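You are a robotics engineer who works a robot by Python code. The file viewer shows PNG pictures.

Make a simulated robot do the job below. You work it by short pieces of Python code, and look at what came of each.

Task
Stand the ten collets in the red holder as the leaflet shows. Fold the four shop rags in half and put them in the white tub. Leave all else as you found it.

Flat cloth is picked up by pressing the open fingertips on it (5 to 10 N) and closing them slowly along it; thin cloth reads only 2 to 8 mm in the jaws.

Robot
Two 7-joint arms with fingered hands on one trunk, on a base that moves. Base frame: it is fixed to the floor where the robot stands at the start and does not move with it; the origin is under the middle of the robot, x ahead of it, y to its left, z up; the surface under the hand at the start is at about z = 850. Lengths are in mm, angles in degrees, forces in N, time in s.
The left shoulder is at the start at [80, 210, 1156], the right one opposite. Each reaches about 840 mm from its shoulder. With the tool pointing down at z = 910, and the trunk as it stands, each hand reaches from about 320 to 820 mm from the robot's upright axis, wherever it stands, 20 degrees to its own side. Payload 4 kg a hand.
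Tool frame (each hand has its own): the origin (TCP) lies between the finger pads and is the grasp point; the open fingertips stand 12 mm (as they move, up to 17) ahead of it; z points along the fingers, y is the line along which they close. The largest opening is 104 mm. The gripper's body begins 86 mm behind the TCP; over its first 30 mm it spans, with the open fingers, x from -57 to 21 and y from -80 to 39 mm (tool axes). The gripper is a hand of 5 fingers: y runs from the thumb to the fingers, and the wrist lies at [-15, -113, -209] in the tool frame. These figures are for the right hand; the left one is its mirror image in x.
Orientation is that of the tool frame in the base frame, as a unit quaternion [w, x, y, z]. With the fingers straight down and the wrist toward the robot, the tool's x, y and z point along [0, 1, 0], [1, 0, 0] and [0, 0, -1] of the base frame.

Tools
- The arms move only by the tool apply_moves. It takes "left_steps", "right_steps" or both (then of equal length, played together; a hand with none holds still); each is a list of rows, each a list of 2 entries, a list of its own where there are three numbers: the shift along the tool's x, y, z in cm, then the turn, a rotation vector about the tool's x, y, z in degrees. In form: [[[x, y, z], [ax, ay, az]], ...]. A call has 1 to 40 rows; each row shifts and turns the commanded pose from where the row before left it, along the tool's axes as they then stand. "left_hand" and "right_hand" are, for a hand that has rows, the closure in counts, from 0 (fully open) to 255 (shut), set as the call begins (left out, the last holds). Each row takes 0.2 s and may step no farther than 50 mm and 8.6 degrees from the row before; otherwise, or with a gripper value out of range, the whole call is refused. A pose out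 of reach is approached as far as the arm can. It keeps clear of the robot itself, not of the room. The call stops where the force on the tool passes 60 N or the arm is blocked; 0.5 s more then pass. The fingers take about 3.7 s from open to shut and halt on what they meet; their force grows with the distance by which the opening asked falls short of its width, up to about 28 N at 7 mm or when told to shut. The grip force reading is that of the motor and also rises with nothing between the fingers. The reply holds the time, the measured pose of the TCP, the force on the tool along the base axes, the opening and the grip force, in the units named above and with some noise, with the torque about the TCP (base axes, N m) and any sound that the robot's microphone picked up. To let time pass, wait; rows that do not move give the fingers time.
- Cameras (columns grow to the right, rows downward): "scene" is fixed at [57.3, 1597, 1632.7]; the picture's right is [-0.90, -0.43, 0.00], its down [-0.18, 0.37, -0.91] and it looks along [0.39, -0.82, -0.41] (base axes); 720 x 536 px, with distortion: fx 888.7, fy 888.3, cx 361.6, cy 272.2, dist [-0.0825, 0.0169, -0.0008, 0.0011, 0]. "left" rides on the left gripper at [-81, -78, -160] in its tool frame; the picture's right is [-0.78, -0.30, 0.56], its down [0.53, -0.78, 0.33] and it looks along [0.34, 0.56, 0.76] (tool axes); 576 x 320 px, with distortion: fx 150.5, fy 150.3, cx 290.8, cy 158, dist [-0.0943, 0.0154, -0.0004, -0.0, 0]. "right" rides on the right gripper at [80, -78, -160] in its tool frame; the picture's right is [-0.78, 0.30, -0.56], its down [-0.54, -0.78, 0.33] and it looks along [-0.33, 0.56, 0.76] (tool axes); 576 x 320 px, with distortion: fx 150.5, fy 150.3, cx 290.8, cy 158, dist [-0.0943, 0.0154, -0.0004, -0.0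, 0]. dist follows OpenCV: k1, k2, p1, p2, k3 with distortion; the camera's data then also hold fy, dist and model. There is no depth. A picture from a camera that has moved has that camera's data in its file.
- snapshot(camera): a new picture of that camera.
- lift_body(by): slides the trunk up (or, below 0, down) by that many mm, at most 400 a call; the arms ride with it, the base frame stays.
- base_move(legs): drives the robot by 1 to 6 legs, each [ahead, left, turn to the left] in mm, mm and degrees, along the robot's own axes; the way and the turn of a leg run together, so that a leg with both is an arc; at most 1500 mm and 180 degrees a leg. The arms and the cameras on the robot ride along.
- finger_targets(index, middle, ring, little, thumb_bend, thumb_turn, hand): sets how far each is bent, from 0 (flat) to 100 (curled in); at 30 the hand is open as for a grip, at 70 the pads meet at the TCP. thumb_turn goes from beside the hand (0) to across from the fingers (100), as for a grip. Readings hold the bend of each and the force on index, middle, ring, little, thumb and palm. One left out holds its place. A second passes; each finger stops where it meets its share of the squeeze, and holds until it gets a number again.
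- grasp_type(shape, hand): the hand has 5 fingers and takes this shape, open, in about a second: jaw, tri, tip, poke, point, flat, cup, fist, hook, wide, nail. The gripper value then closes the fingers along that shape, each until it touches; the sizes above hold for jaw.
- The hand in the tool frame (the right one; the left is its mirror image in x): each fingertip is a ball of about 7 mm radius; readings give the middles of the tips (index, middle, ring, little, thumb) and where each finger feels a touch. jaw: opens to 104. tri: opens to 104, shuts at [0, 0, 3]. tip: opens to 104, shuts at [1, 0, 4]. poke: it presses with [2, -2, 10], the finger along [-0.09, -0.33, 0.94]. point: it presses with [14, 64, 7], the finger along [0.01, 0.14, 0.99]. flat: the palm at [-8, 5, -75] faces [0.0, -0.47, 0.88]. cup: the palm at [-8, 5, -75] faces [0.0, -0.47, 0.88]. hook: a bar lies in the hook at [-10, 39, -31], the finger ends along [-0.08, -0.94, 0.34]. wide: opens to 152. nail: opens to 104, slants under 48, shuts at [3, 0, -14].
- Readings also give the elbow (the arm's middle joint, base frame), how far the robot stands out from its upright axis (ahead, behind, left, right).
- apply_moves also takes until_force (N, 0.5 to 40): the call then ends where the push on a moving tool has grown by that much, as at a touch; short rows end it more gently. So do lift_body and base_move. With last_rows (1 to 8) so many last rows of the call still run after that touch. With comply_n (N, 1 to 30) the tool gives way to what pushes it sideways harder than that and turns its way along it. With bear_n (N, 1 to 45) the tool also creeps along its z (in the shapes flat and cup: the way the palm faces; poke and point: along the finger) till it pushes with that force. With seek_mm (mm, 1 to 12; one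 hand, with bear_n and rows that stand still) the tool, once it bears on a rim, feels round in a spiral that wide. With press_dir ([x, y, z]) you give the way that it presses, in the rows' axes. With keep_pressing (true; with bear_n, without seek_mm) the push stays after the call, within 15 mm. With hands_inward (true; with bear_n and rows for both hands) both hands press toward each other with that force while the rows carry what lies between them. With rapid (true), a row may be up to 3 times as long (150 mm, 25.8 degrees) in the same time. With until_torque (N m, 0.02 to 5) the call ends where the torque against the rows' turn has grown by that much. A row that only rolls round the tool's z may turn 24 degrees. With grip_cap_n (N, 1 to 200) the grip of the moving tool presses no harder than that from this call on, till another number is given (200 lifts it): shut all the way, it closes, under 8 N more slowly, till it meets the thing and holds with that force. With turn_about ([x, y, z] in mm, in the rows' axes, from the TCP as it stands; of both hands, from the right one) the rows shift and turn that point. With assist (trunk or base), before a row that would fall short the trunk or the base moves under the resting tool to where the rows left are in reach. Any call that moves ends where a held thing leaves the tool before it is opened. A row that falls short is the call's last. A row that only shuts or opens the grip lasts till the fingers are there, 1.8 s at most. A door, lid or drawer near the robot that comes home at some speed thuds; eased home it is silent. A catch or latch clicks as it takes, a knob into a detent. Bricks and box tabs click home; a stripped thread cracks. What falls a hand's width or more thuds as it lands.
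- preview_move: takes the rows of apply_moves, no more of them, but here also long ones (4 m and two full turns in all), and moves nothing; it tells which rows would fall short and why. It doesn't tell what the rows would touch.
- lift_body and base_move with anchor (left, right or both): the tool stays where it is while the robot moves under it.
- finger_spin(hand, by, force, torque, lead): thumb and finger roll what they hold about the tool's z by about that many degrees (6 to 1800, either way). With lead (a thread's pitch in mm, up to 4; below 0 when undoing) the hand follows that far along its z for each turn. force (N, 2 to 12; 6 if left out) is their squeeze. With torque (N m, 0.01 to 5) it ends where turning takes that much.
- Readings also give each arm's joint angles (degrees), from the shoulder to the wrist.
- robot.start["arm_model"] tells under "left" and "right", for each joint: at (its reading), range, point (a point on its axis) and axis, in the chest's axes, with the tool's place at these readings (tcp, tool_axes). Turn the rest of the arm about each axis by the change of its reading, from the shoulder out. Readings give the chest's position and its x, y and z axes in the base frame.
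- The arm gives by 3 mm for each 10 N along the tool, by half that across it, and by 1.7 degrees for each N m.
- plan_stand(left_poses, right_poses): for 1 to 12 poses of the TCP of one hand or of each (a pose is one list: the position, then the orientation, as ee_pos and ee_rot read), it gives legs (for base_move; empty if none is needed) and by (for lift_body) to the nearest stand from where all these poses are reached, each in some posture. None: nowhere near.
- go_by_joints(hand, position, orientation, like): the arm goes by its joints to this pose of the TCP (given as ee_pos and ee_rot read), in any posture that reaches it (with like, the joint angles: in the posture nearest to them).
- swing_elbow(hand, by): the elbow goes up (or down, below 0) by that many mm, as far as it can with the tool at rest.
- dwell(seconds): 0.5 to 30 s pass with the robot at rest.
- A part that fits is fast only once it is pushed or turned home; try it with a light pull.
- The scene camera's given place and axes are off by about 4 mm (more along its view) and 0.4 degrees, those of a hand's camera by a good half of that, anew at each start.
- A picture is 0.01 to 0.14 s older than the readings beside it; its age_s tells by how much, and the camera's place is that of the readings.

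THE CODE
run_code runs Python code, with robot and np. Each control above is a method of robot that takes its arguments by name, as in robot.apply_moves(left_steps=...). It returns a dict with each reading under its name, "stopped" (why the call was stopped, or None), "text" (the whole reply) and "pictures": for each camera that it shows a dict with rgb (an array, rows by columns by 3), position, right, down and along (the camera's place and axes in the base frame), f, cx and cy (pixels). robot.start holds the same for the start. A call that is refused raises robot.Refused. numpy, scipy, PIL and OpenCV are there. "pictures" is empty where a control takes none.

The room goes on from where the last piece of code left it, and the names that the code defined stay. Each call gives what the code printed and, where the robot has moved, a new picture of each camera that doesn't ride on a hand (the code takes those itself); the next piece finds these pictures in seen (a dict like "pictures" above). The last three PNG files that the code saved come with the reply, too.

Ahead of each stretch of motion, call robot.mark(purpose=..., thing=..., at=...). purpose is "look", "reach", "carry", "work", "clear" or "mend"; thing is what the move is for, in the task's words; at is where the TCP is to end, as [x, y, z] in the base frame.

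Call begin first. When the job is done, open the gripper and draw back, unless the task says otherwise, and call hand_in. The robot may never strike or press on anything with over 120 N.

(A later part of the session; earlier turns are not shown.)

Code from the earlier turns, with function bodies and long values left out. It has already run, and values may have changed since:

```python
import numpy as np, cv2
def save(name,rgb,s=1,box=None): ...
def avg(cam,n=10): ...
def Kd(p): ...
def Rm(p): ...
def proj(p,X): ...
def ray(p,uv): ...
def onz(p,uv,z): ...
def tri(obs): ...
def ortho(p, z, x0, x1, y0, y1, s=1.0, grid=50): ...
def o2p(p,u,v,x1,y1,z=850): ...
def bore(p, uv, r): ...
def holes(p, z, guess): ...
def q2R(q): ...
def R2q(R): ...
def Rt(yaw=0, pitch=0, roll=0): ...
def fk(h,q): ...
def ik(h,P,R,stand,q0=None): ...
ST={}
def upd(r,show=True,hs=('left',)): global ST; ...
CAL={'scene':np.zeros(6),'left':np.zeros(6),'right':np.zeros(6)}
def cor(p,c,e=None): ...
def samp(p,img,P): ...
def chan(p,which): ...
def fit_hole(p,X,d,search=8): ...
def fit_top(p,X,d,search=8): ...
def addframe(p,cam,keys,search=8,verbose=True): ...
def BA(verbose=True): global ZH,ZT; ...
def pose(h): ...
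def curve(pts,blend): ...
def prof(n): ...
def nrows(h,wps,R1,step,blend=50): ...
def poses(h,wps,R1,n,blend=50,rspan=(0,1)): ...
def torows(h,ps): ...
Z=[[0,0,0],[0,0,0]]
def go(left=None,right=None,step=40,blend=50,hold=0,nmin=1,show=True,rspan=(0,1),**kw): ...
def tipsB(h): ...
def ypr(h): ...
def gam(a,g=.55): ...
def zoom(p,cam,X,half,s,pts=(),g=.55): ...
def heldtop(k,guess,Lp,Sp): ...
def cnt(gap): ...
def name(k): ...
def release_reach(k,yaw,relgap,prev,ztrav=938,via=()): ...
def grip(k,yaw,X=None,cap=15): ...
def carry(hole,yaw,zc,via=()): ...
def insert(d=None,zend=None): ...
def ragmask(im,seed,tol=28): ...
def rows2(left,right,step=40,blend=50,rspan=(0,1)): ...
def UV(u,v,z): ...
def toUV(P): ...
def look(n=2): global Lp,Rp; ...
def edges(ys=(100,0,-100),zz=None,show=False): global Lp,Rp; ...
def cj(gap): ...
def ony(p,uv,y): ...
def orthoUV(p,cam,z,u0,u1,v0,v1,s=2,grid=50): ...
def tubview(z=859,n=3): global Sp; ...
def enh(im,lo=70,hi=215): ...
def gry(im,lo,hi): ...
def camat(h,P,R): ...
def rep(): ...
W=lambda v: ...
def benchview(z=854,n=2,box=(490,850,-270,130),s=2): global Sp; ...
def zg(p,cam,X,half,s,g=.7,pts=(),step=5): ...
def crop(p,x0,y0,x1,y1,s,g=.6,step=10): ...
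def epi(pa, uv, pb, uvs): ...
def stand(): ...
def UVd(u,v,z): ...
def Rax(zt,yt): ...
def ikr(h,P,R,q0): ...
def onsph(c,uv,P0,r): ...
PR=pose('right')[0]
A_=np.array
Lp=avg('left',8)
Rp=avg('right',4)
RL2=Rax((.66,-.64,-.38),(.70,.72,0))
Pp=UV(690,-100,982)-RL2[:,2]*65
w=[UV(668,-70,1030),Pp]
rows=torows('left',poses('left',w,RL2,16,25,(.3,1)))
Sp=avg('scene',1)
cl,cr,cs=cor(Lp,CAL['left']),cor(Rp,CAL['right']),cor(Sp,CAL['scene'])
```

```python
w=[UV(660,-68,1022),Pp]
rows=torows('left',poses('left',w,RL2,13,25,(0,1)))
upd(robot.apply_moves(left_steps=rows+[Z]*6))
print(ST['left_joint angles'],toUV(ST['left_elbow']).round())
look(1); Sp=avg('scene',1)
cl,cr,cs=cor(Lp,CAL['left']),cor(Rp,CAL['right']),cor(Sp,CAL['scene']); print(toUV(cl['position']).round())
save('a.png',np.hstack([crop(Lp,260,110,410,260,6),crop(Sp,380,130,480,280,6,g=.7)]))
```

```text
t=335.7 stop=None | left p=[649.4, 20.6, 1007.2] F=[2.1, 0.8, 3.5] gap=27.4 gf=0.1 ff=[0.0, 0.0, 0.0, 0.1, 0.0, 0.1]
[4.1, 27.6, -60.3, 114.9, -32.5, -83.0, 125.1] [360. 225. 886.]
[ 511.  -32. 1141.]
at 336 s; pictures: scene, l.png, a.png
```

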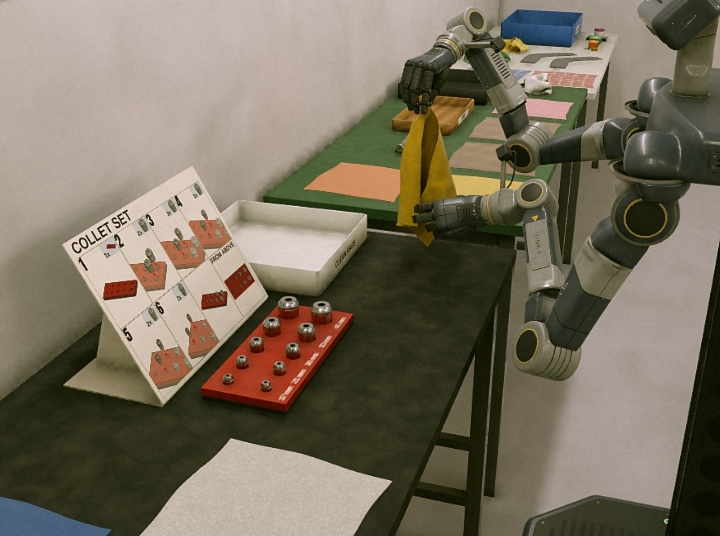

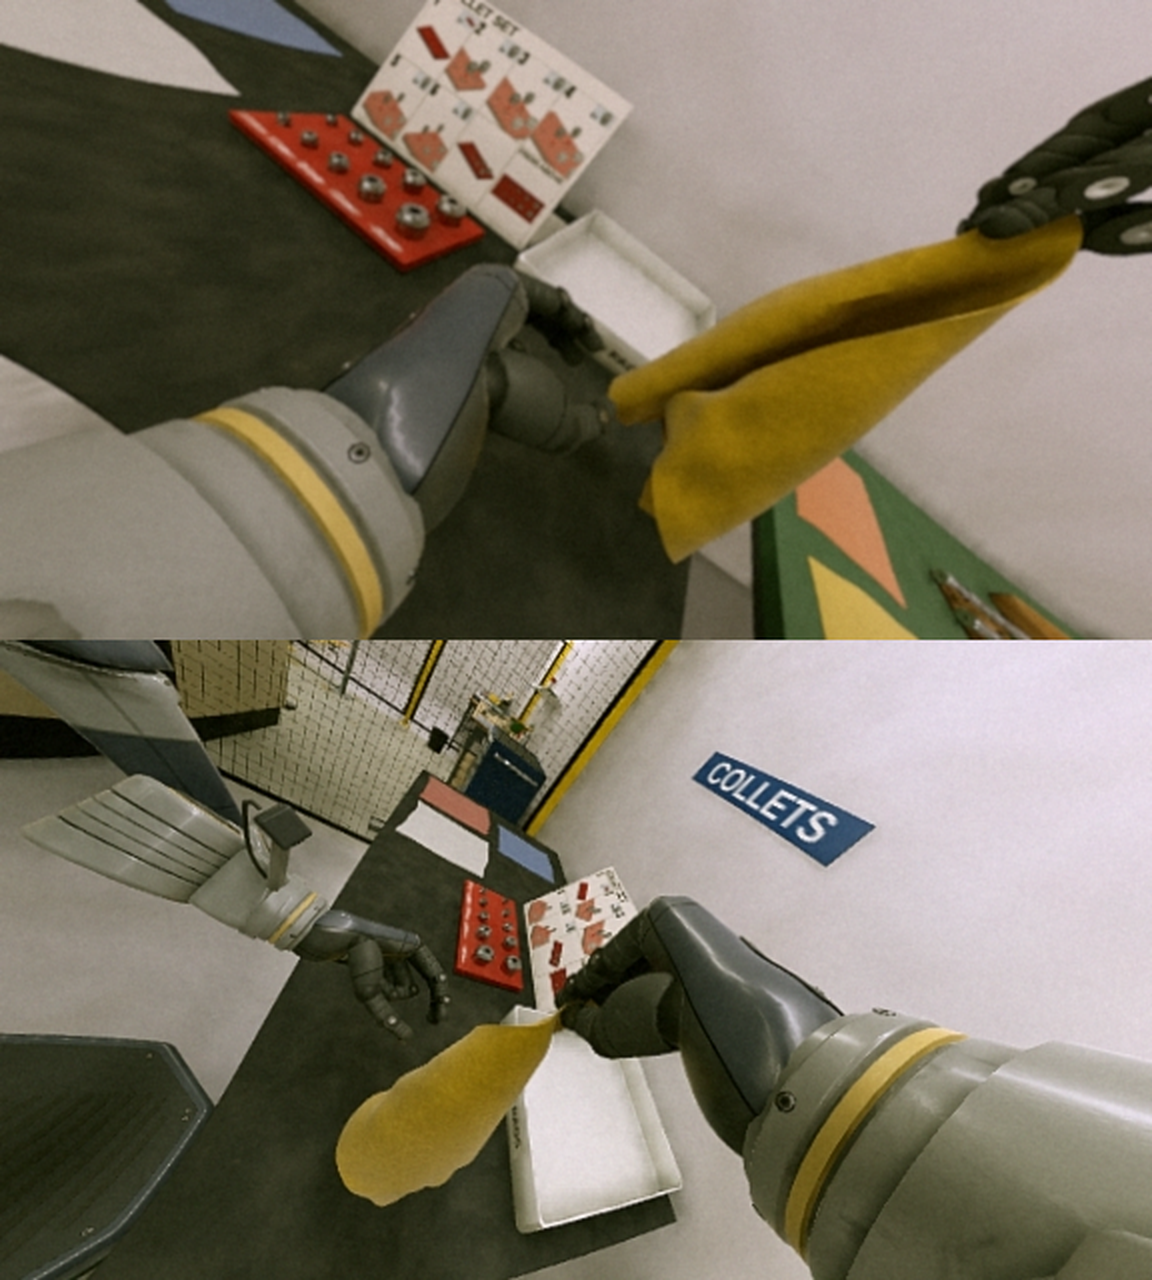

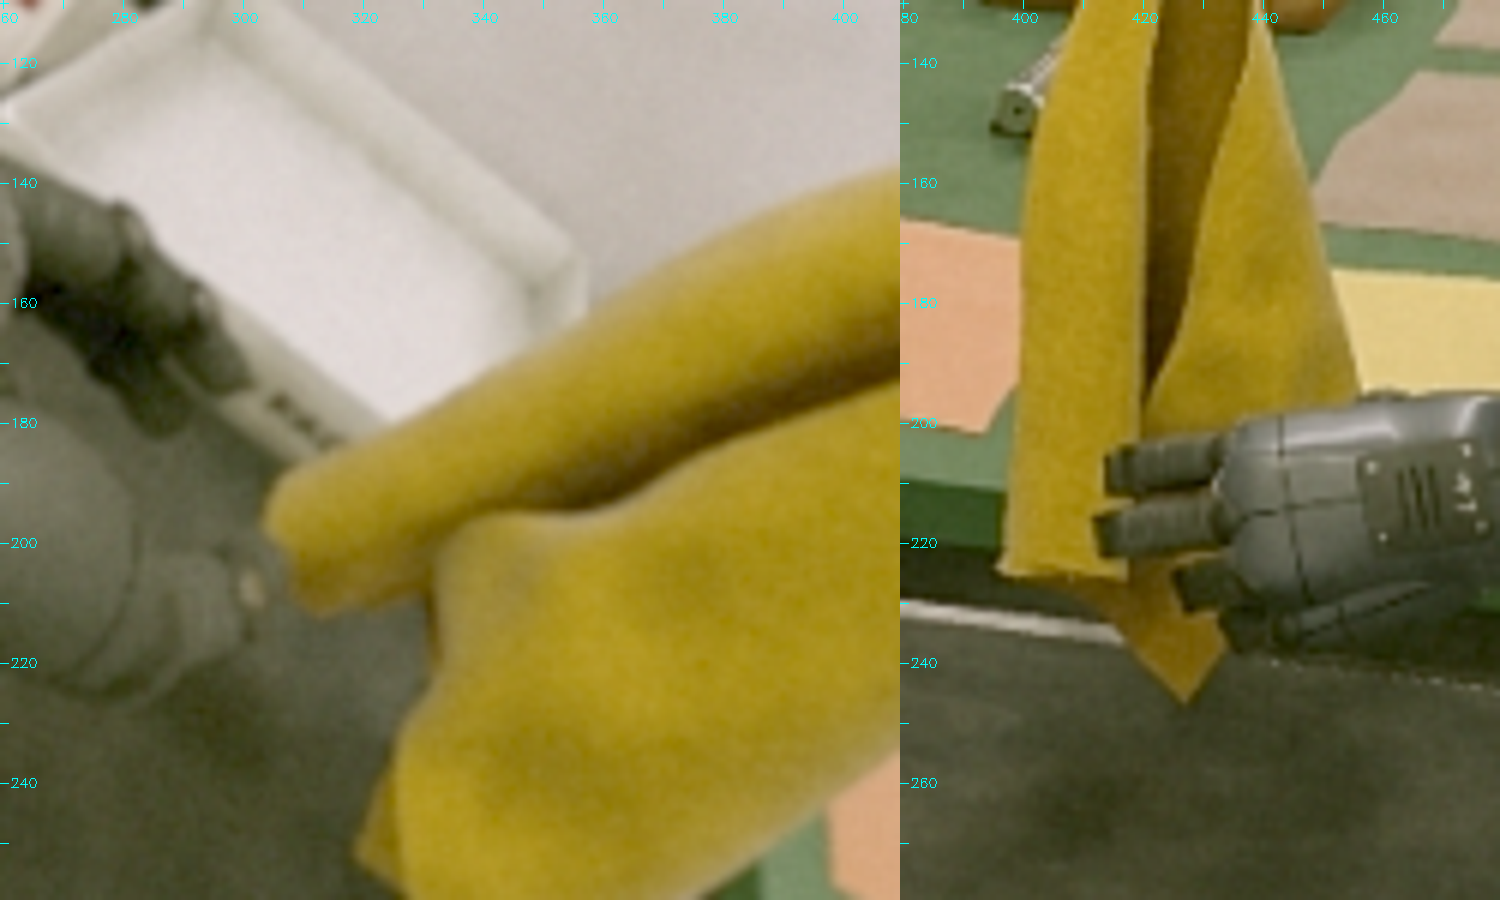

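```python
Lp=avg('left',1); Sp=avg('scene',1)
cl,cs=cor(Lp,CAL['left']),cor(Sp,CAL['scene'])
save('a.png',np.hstack([crop(Lp,290,165,360,235,12,g=.8,step=5),crop(Sp,380,180,450,250,12,g=.8,step=5)]))
Xx,e=tri([(cl,A_([313.,212])),(cs,A_([417.3,226]))]); print('D',toUV(Xx).round(),e,np.linalg.norm(Xx-PR).round())
eS2=[(421,140),(420,170),(419.5,200),(417.3,226)]
for w in((322,210),(331,206),(350,193)): print('D edge',w,epi(cl,w,cs,eS2))
bS=[(417.3,226),(408,225),(397,225.5),(396,222)]
for w in((309,209),(307,203),(303.5,196)): print('bottom',w,epi(cl,w,cs,bS))
```

```text
D [ 685. -121.  948.] [array([-0.4,  0.5]), array([-0.3, -0.4])] 247.0
D edge (322, 210) (np.float64(0.0), array([ 685., -126.,  968.]), array([418., 216.]))
D edge (331, 206) (np.float64(0.0), array([ 684., -129.,  988.]), array([419., 207.]))
D edge (350, 193) (np.float64(0.17320508075688776), array([ 683., -127., 1029.]), array([420., 189.]))
bottom (309, 209) (np.float64(0.0), array([ 683., -111.,  952.]), array([417., 226.]))
bottom (307, 203) (np.float64(0.0), array([ 688., -102.,  955.]), array([414., 226.]))
bottom (303.5, 196) (np.float64(0.0), array([691., -90., 960.]), array([411., 225.]))
at 336 s; pictures: a.png
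```

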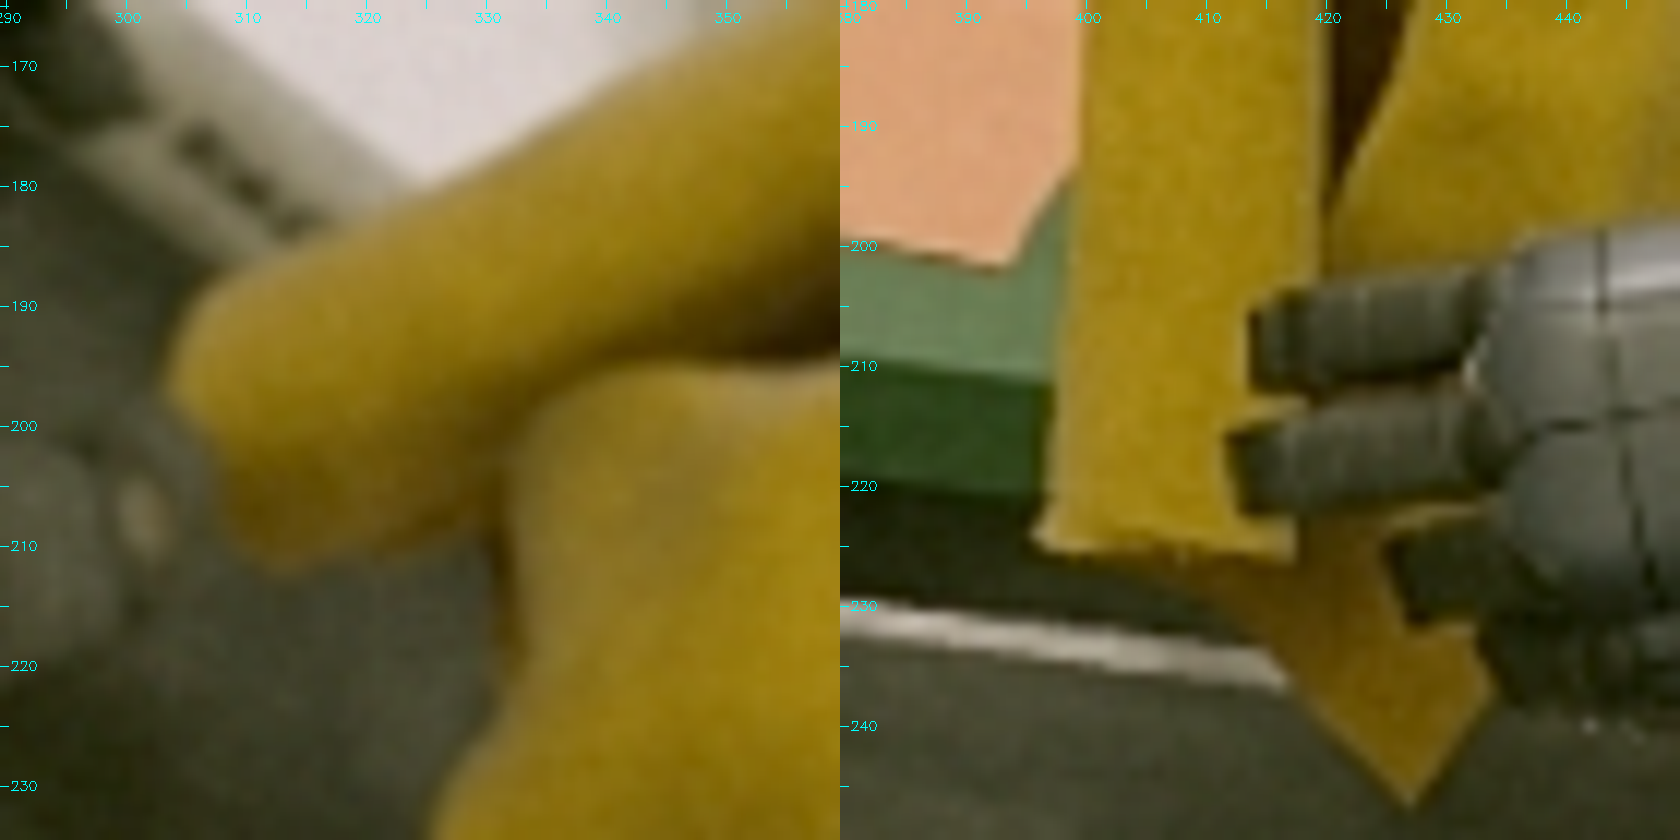

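```python
RL3=Rax((.70,-.70,-.12),(.70,.70,.08))
Pp=UV(655,-68,1016)
robot.mark(purpose='mend',thing='yellow shop rag',at=UV(715,-122,1010).round().tolist())
a={'left_steps':torows('left',poses('left',[Pp],RL3,14))+[Z]*12,'right_steps':torows('right',poses('right',[UV(690,-150,1238)],Rt(7+37,25,0),14))+[Z]*12}
pv=robot.preview_move(**a); print(pv['text'][:200]); print(ikr('left',UV(715,-122,1010),RL3,ST['left_joint angles']))
if 'every row' in pv['text']:
    upd(robot.apply_moves(**a,left_hand=cj(42)),hs=('left','right'))
    print(ST['left_joint angles'],toUV(ST['left_elbow']).round())
    look(1); Sp=avg('scene',1)
    cl,cr,cs=cor(Lp,CAL['left']),cor(Rp,CAL['right']),cor(Sp,CAL['scene']); PR=pose('right')[0]
    save('a.png',np.hstack([crop(Lp,275,150,365,240,10,g=.8,step=5),crop(Sp,370,150,460,240,10,g=.8,step=5)]))
```

```text
every row is in reach
left fingertips at the last pose, as now bent (base frame): [[675.0, 25.0, 1026.0], [674.0, 28.0, 1008.0], [609.0, 45.0, 998.0], [604.0, 49.0, 987.0], [647.0, -6.0, 1014.0]]
righ
([-0.0, 34.0, -61.0, 93.0, -46.0, -63.0, 150.0], np.float64(0.0), [392.0, 212.0, 903.0])
t=341.1 stop=None | left p=[658.7, 12.6, 1015.9] F=[0.4, -0.6, 4.7] gap=40.7 gf=0.0 ff=[0.0, 0.1, 0.0, 0.0, 0.0, 0.0] | right p=[703.6, -65.2, 1238.5] F=[-0.6, -0.2, 0.7] gap=0.0 gf=28.4 ff=[0.0, 0.0, 0.0, 0.0, 0.0, 0.0]
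[12.4, 16.7, -66.0, 110.5, -51.8, -58.7, 138.5] [304. 234. 867.]
at 342 s; pictures: scene, l.png, a.png
```

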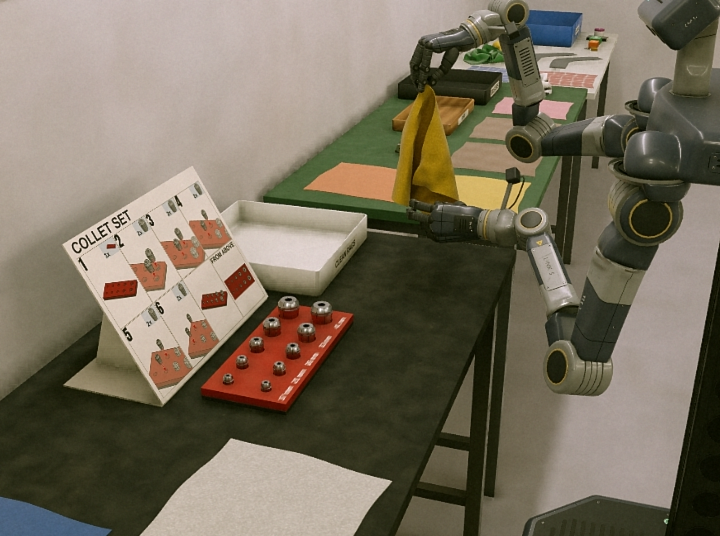

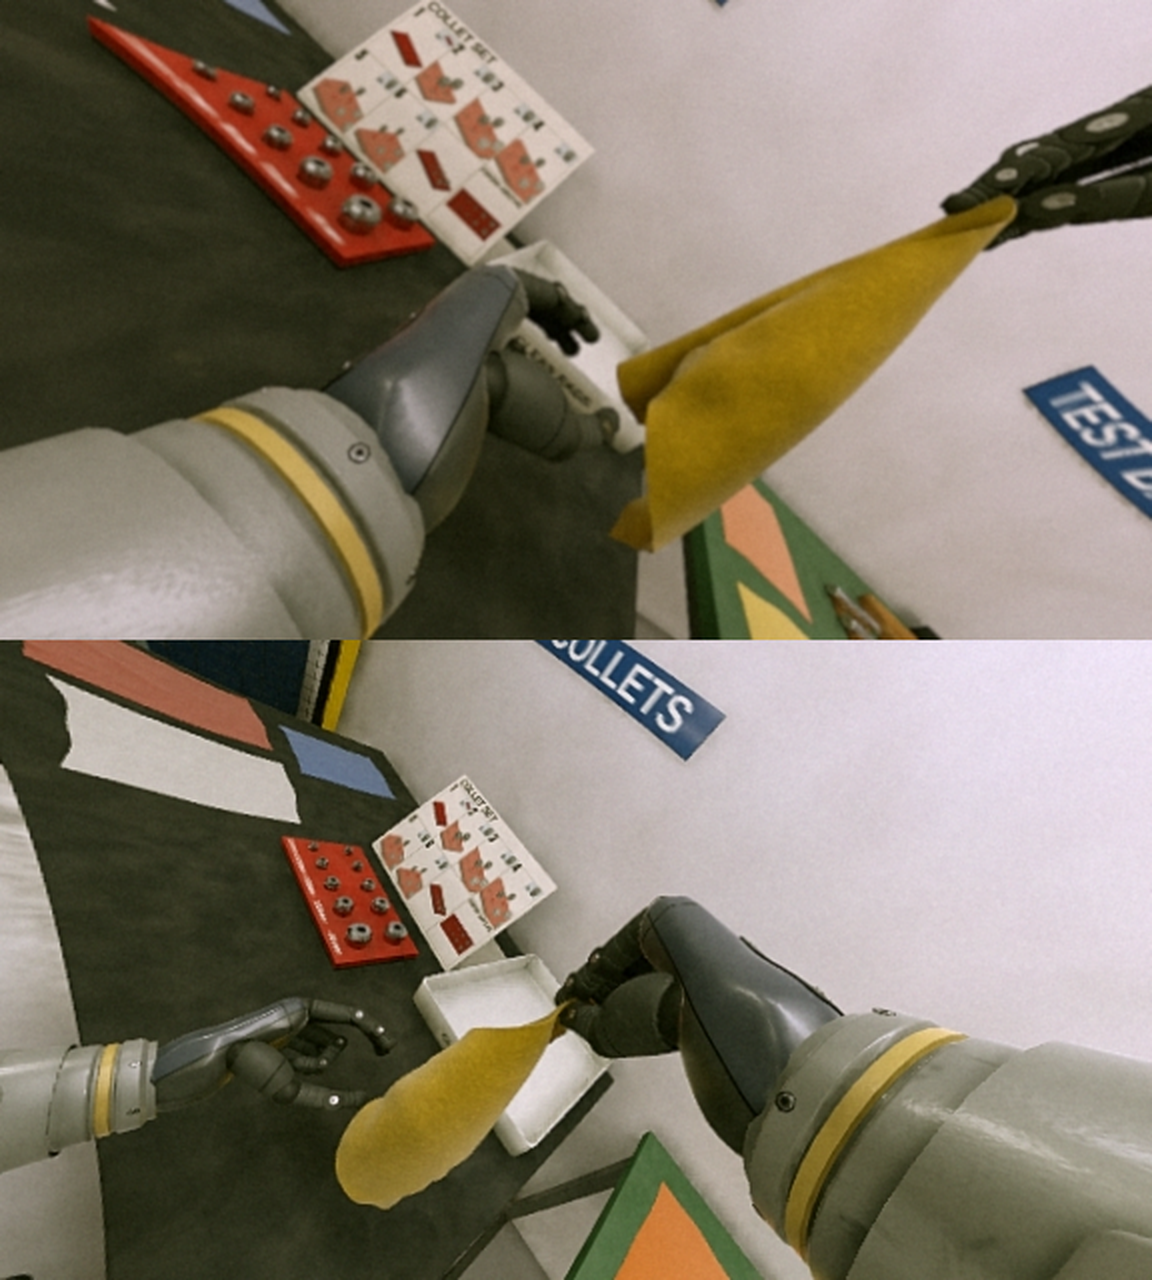

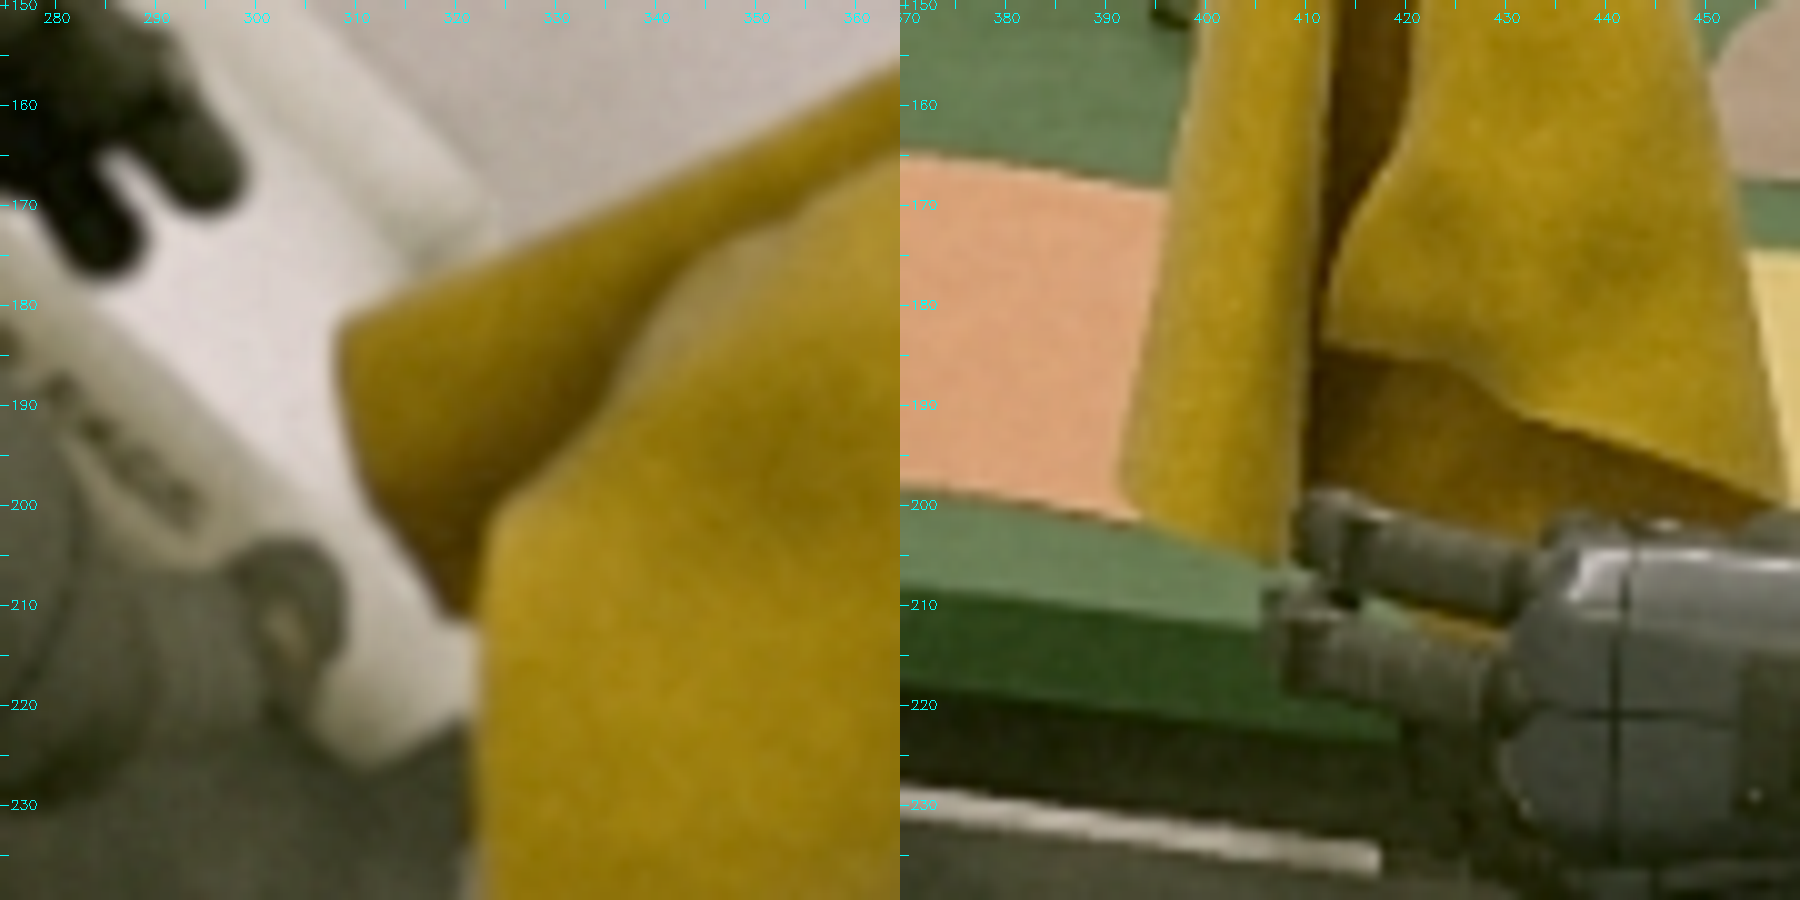

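```python
Xx,e=tri([(cl,A_([318.5,211.3])),(cs,A_([408,206.5]))]); print('D',toUV(Xx).round(),e,np.linalg.norm(Xx-PR).round())
bS=[(408,206.5),(402,204.5),(396,202.5),(392,199)]
for w in((315,205),(311,199),(309,191),(308,183)): print('bottom',w,epi(cl,w,cs,bS))
nS=[(411.5,184),(425,186),(432,191),(445,195),(458,200)]
for w in((335,190),(324,201),(322,220),(323,245),(326,272)): print('NL bottom',w,epi(cl,w,cs,nS))
print(toUV(cl['position']).round(),[toUV(t).round(0).tolist() for t in tipsB('left')[[0,1,4]]])
# rotated earlier estimate
for q in((685,-121,948),(684,-110,952),(707,-95,946)):
    d=np.array(q[:2])-[690,-150]; c_,s_=np.cos(np.radians(-35)),np.sin(np.radians(-35)); print(np.round([690+c_*d[0]-s_*d[1],-150+s_*d[0]+c_*d[1],q[2]+45]),proj(cl,UV(690+c_*d[0]-s_*d[1],-150+s_*d[0]+c_*d[1],q[2]+45)).round())
```

```text
D [ 713. -148.  980.] [array([-0.4,  0.3]), array([-0.1, -0.4])] 260.0
bottom (315, 205) (np.float64(0.0), array([ 713., -134.,  985.]), array([406., 206.]))
bottom (311, 199) (np.float64(0.0), array([ 708., -118.,  991.]), array([407., 206.]))
bottom (309, 191) (np.float64(0.0), array([ 713., -106.,  997.]), array([403., 205.]))
bottom (308, 183) (np.float64(0.0), array([ 720.,  -97., 1003.]), array([398., 203.]))
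NL bottom (335, 190) (np.float64(0.0), array([ 689., -120., 1039.]), array([416., 185.]))
NL bottom (324, 201) (np.float64(0.0), array([ 645., -101., 1035.]), array([435., 192.]))
NL bottom (322, 220) (np.float64(0.0), array([ 622., -106., 1028.]), array([446., 195.]))
NL bottom (323, 245) (np.float64(0.0), array([ 605., -120., 1018.]), array([455., 199.]))
NL bottom (326, 272) (np.float64(5.472659317004851), array([ 602., -149., 1001.]), array([458., 200.]))
[ 492.  -20. 1107.] [[678.0, -52.0, 1026.0], [678.0, -49.0, 1009.0], [637.0, -90.0, 1014.0]]
[ 703. -123.  993.] [[314. 202.]]
[ 708. -114.  997.] [[312. 195.]]
[ 735. -115.  991.] [[311. 189.]]
at 342 s; pictures: none, as the robot has not moved
```

```python
RL=Rax((-.32,-.88,-.34),(.94,-.34,0))
Pp=UV(672,-62,1125)
robot.mark(purpose='mend',thing='yellow shop rag',at=UV(645,-143,1100).round().tolist())
n=16
a={'left_steps':torows('left',poses('left',[UV(650,-35,1060),Pp],RL,n,40))+[Z]*10,'right_steps':torows('right',poses('right',[UV(690,-150,1205)],Rt(7+75,25,0),n))+[Z]*10}
pv=robot.preview_move(**a); print(pv['text'][:100]); print(ikr('left',UV(645,-143,1100),RL,ST['left_joint angles']))
if 'every row' in pv['text']:
    upd(robot.apply_moves(**a,left_hand=cj(26)),hs=('left','right'))
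    print(ST['left_joint angles'],toUV(ST['left_elbow']).round())
    look(1); Sp=avg('scene',1)
    cl,cr,cs=cor(Lp,CAL['left']),cor(Rp,CAL['right']),cor(Sp,CAL['scene']); PR=pose('right')[0]
    save('a.png',np.hstack([crop(Lp,270,100,420,250,5,g=.8),crop(Rp,160,150,290,300,5,g=.8),crop(Sp,385,90,465,240,5,g=.8)]))
```

```text
every row is in reach
left fingertips at the last pose, as now bent (base frame): [[700.0, 8.0, 1132
([6.0, 49.0, -31.0, 91.0, 67.0, -64.0, 51.0], np.float64(0.0), [445.0, 227.0, 948.0])
t=346.8 stop=None | left p=[674.5, 21.3, 1124.7] F=[2.8, -0.2, 3.3] gap=26.3 gf=0.1 ff=[0.0, 0.1, 0.0, 0.1, 0.1, 0.1] | right p=[703.0, -64.6, 1204.9] F=[0.0, 0.0, 0.1] gap=0.0 gf=28.1 ff=[0.0, 0.1, 0.0, 0.0, 0.0, 0.1]
[36.0, 73.5, -66.5, 88.7, 106.8, -44.9, 44.0] [ 454.  380. 1064.]
at 347 s; pictures: scene, l.png, a.png
```

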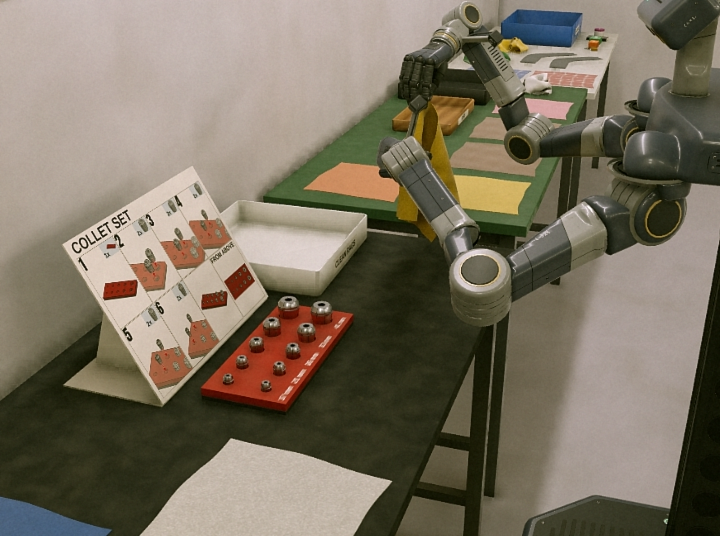

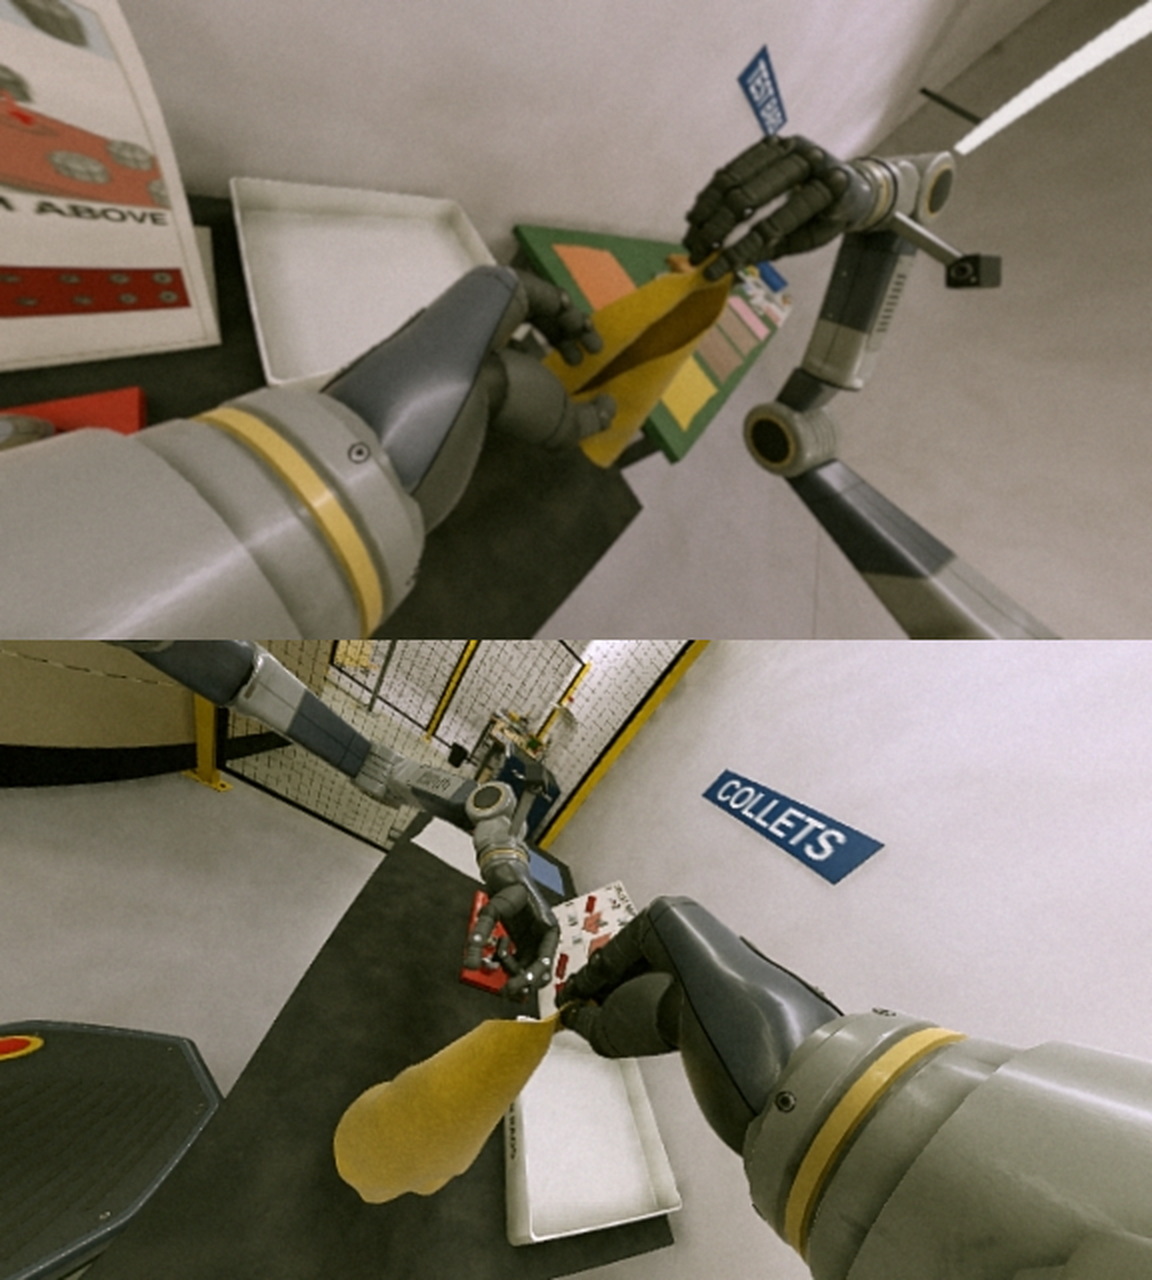

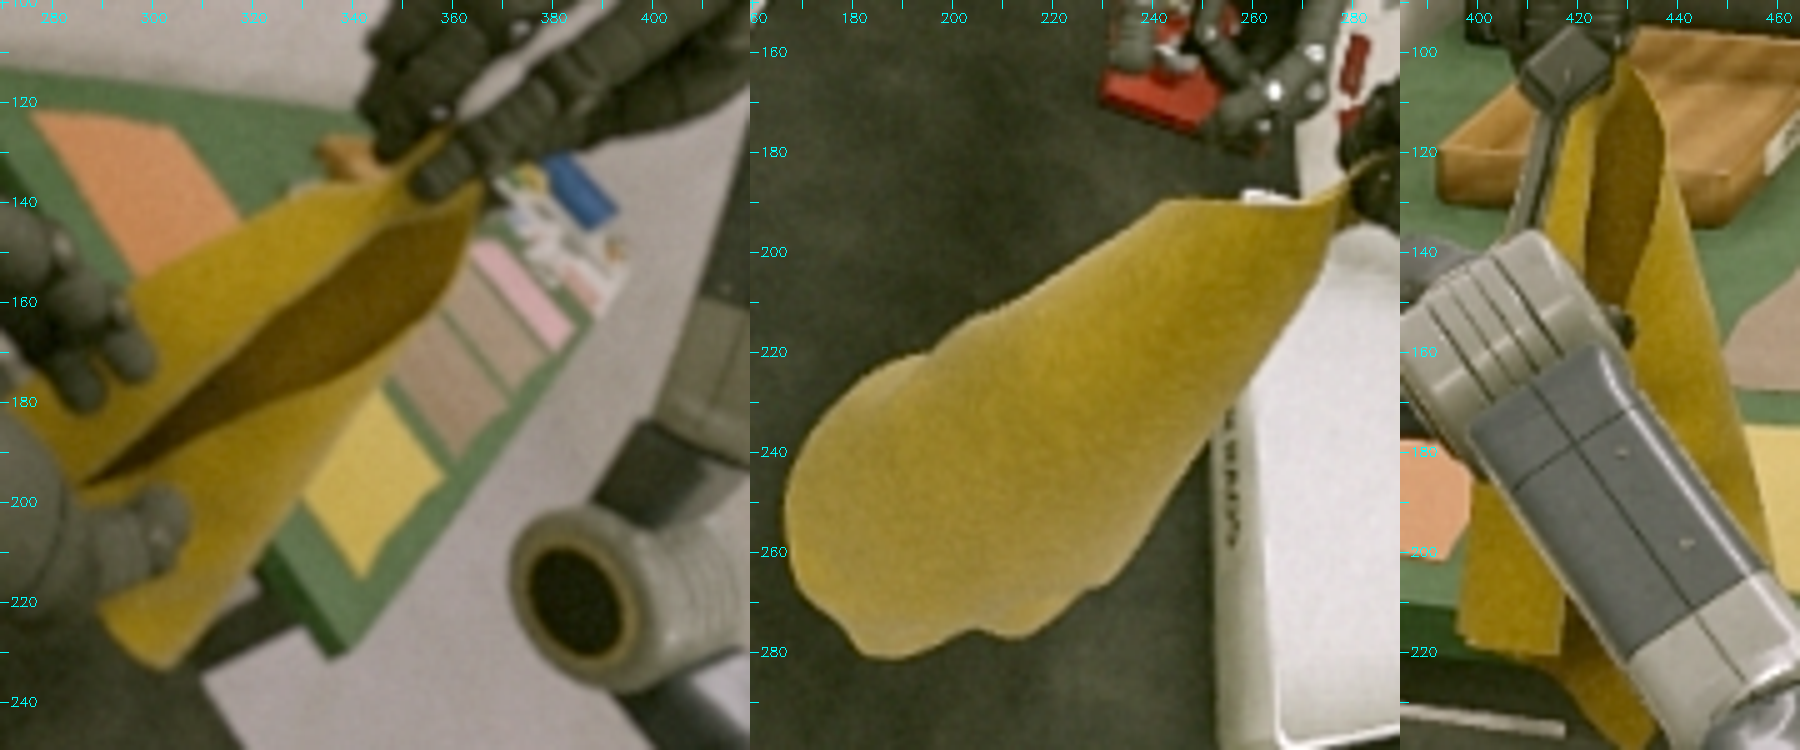

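```python
look(1); Sp=avg('scene',2)
cl,cr,cs=cor(Lp,CAL['left']),cor(Rp,CAL['right']),cor(Sp,CAL['scene']); PR=pose('right')[0]
save('a.png',np.hstack([crop(Lp,275,120,385,230,8,g=.8,step=5),crop(Rp,200,170,290,280,8,g=.8,step=5)]))
save('b.png',crop(Sp,400,90,470,180,10,g=.8,step=5))
print(toUV(cl['position']).round(),toUV(cr['position']).round(),toUV(PR).round(),toUV(pose('left')[0]).round())
eR=[(277,187.5),(272,190),(260,190),(243,189.5)]
eS=[(437,113),(437.5,120),(436,132),(433,143),(430.5,152)]
for w in((362,150),(356,161),(348,167),(338,173),(322,179),(305,187)):
    print(w,'R',epi(cl,w,cr,eR),'S',epi(cl,w,cs,eS))
for w in((260,190),(250,190),(243,189.5)): print(w,epi(cr,w,cs,eS))
```

```text
[ 643.   81. 1253.] [ 579. -265. 1315.] [ 690. -150. 1205.] [ 672.  -61. 1125.]
(362, 150) R (np.float64(0.0), array([ 664., -160., 1191.]), array([265., 190.])) S (np.float64(2.5514701644346145), array([ 667., -194., 1179.]), array([437., 113.]))
(356, 161) R (np.float64(0.0), array([ 657., -152., 1176.]), array([253., 190.])) S (np.float64(0.0), array([ 657., -154., 1175.]), array([437., 118.]))
(348, 167) R (np.float64(0.0), array([ 656., -144., 1163.]), array([248., 190.])) S (np.float64(0.0), array([ 657., -151., 1160.]), array([437., 126.]))
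(338, 173) R (np.float64(0.14142135623730953), array([ 658., -134., 1148.]), array([244., 190.])) S (np.float64(0.0), array([ 659., -149., 1141.]), array([435., 135.]))
(322, 179) R (np.float64(0.7211102550927979), array([ 665., -119., 1128.]), array([243., 190.])) S (np.float64(0.0), array([ 668., -155., 1106.]), array([431., 150.]))
(305, 187) R (np.float64(2.922327839240492), array([ 673., -102., 1106.]), array([243., 190.])) S (np.float64(6.540642170307133), array([ 660.,  -86., 1121.]), array([430., 152.]))
(260, 190) (np.float64(1.1224972160321824), array([ 660., -158., 1186.]), array([437., 113.]))
(250, 190) (np.float64(0.0), array([ 656., -150., 1171.]), array([437., 121.]))
(243, 189.5) (np.float64(0.0), array([ 655., -138., 1153.]), array([436., 131.]))
at 347 s; pictures: l.png, a.png, b.png
```

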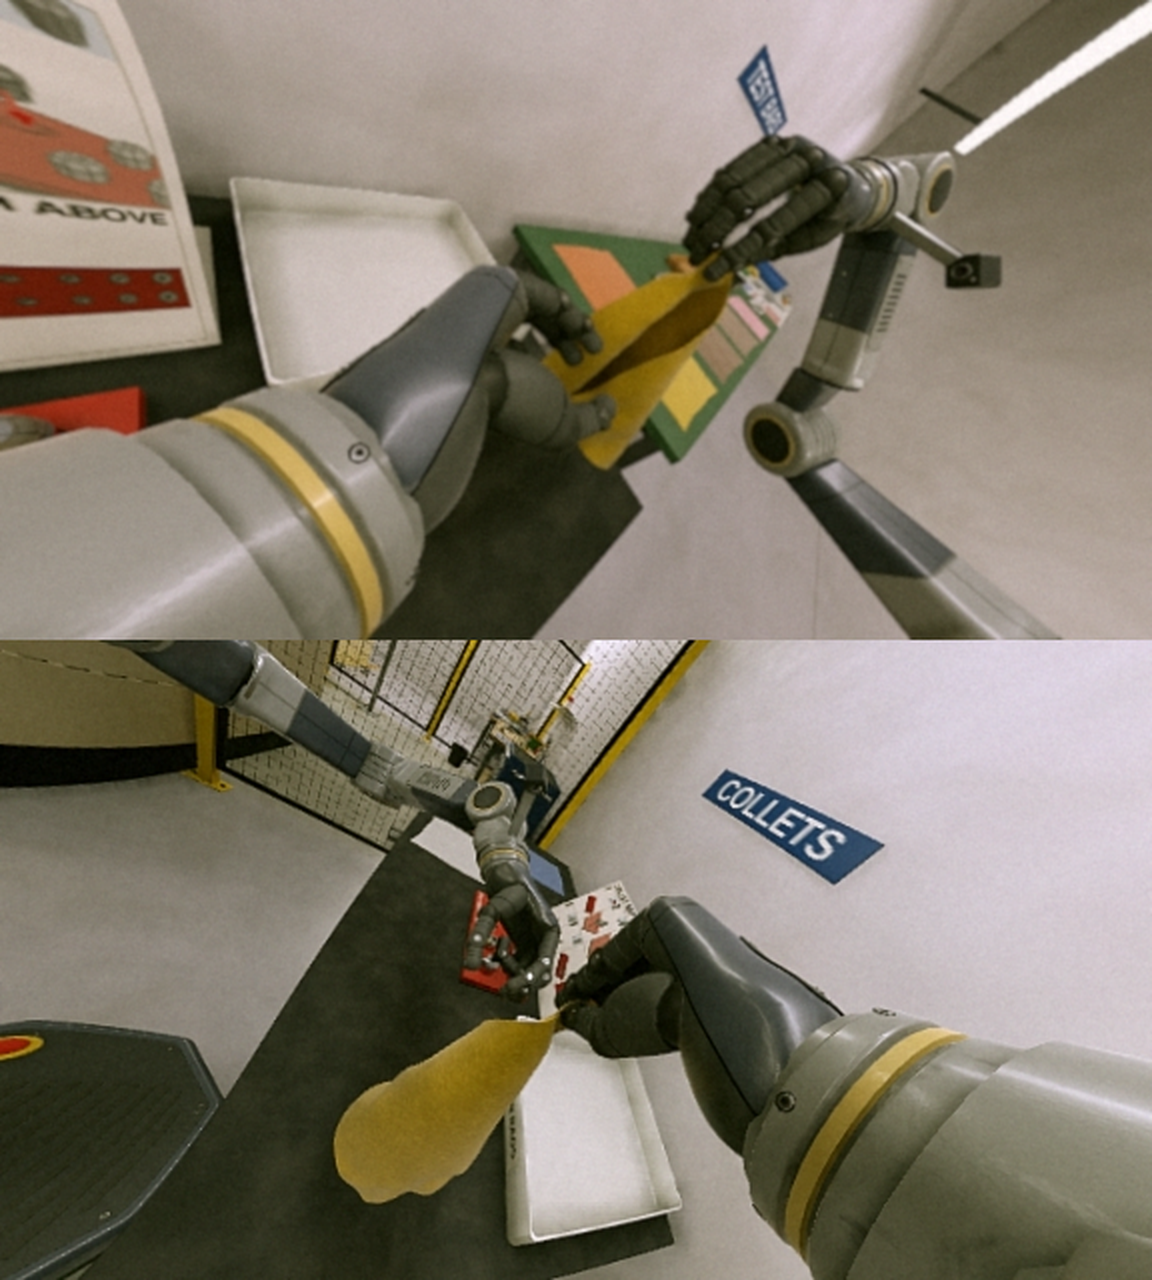

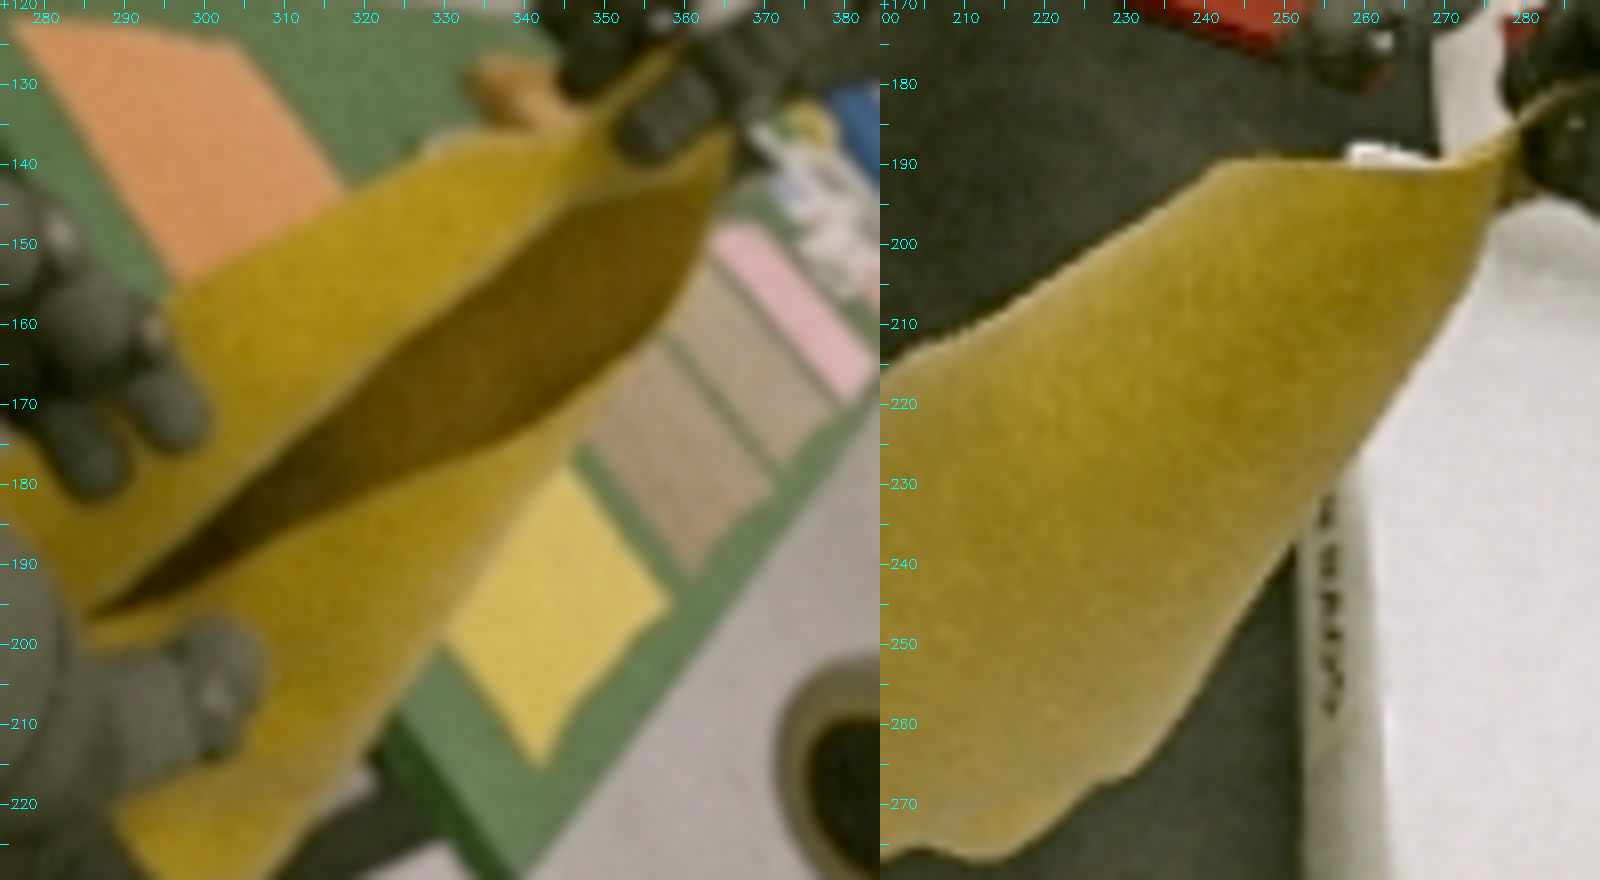

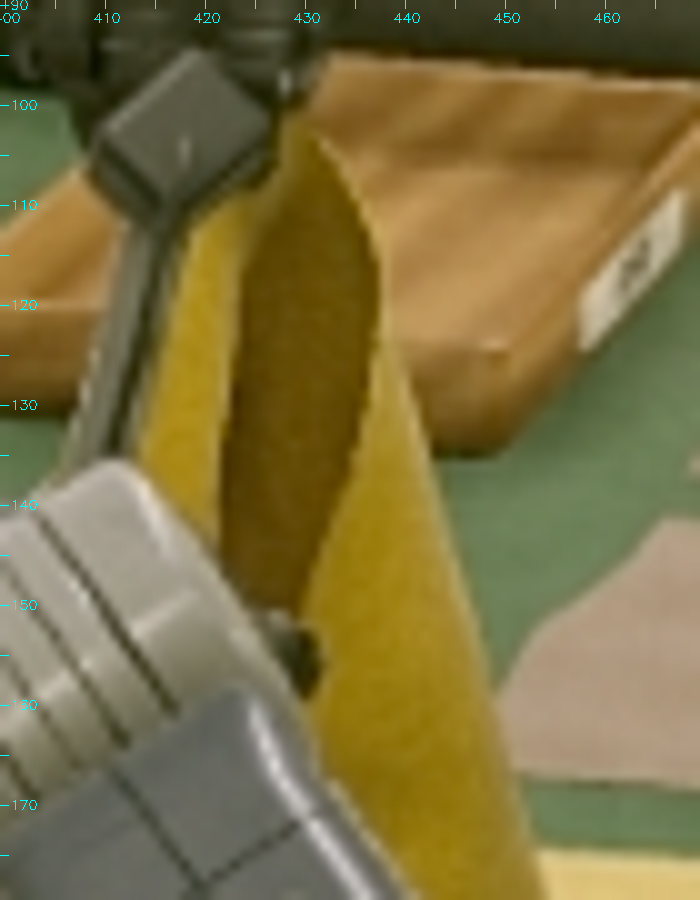

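```python
RL=Rax((-.26,-.93,-.26),(.96,-.27,0))
PT=UV(653,-144,1131)
robot.mark(purpose='mend',thing='yellow shop rag',at=PT.round().tolist())
go(left=([PT-RL[:,2]*45,PT],RL),step=12,blend=25,hold=2,rspan=(0,.5),left_hand=cj(20))
print([toUV(t).round(0).tolist() for t in tipsB('left')[[0,1,4]]])
look(1); Sp=avg('scene',1)
cl,cr,cs=cor(Lp,CAL['left']),cor(Rp,CAL['right']),cor(Sp,CAL['scene'])
save('a.png',np.hstack([crop(Lp,260,130,370,240,8,g=.8,step=5),crop(Rp,195,150,290,260,8,g=.8,step=5)]))
```

```text
t=349.6 stop=None | left p=[665.1, -63.3, 1131.0] F=[3.7, -0.2, 2.3] gap=19.1 gf=0.1 ff=[0.0, 0.0, 0.0, 0.0, 0.0, 0.0]
[[666.0, -154.0, 1138.0], [668.0, -150.0, 1121.0], [634.0, -141.0, 1130.0]]
at 352 s; pictures: scene, l.png, a.png
```

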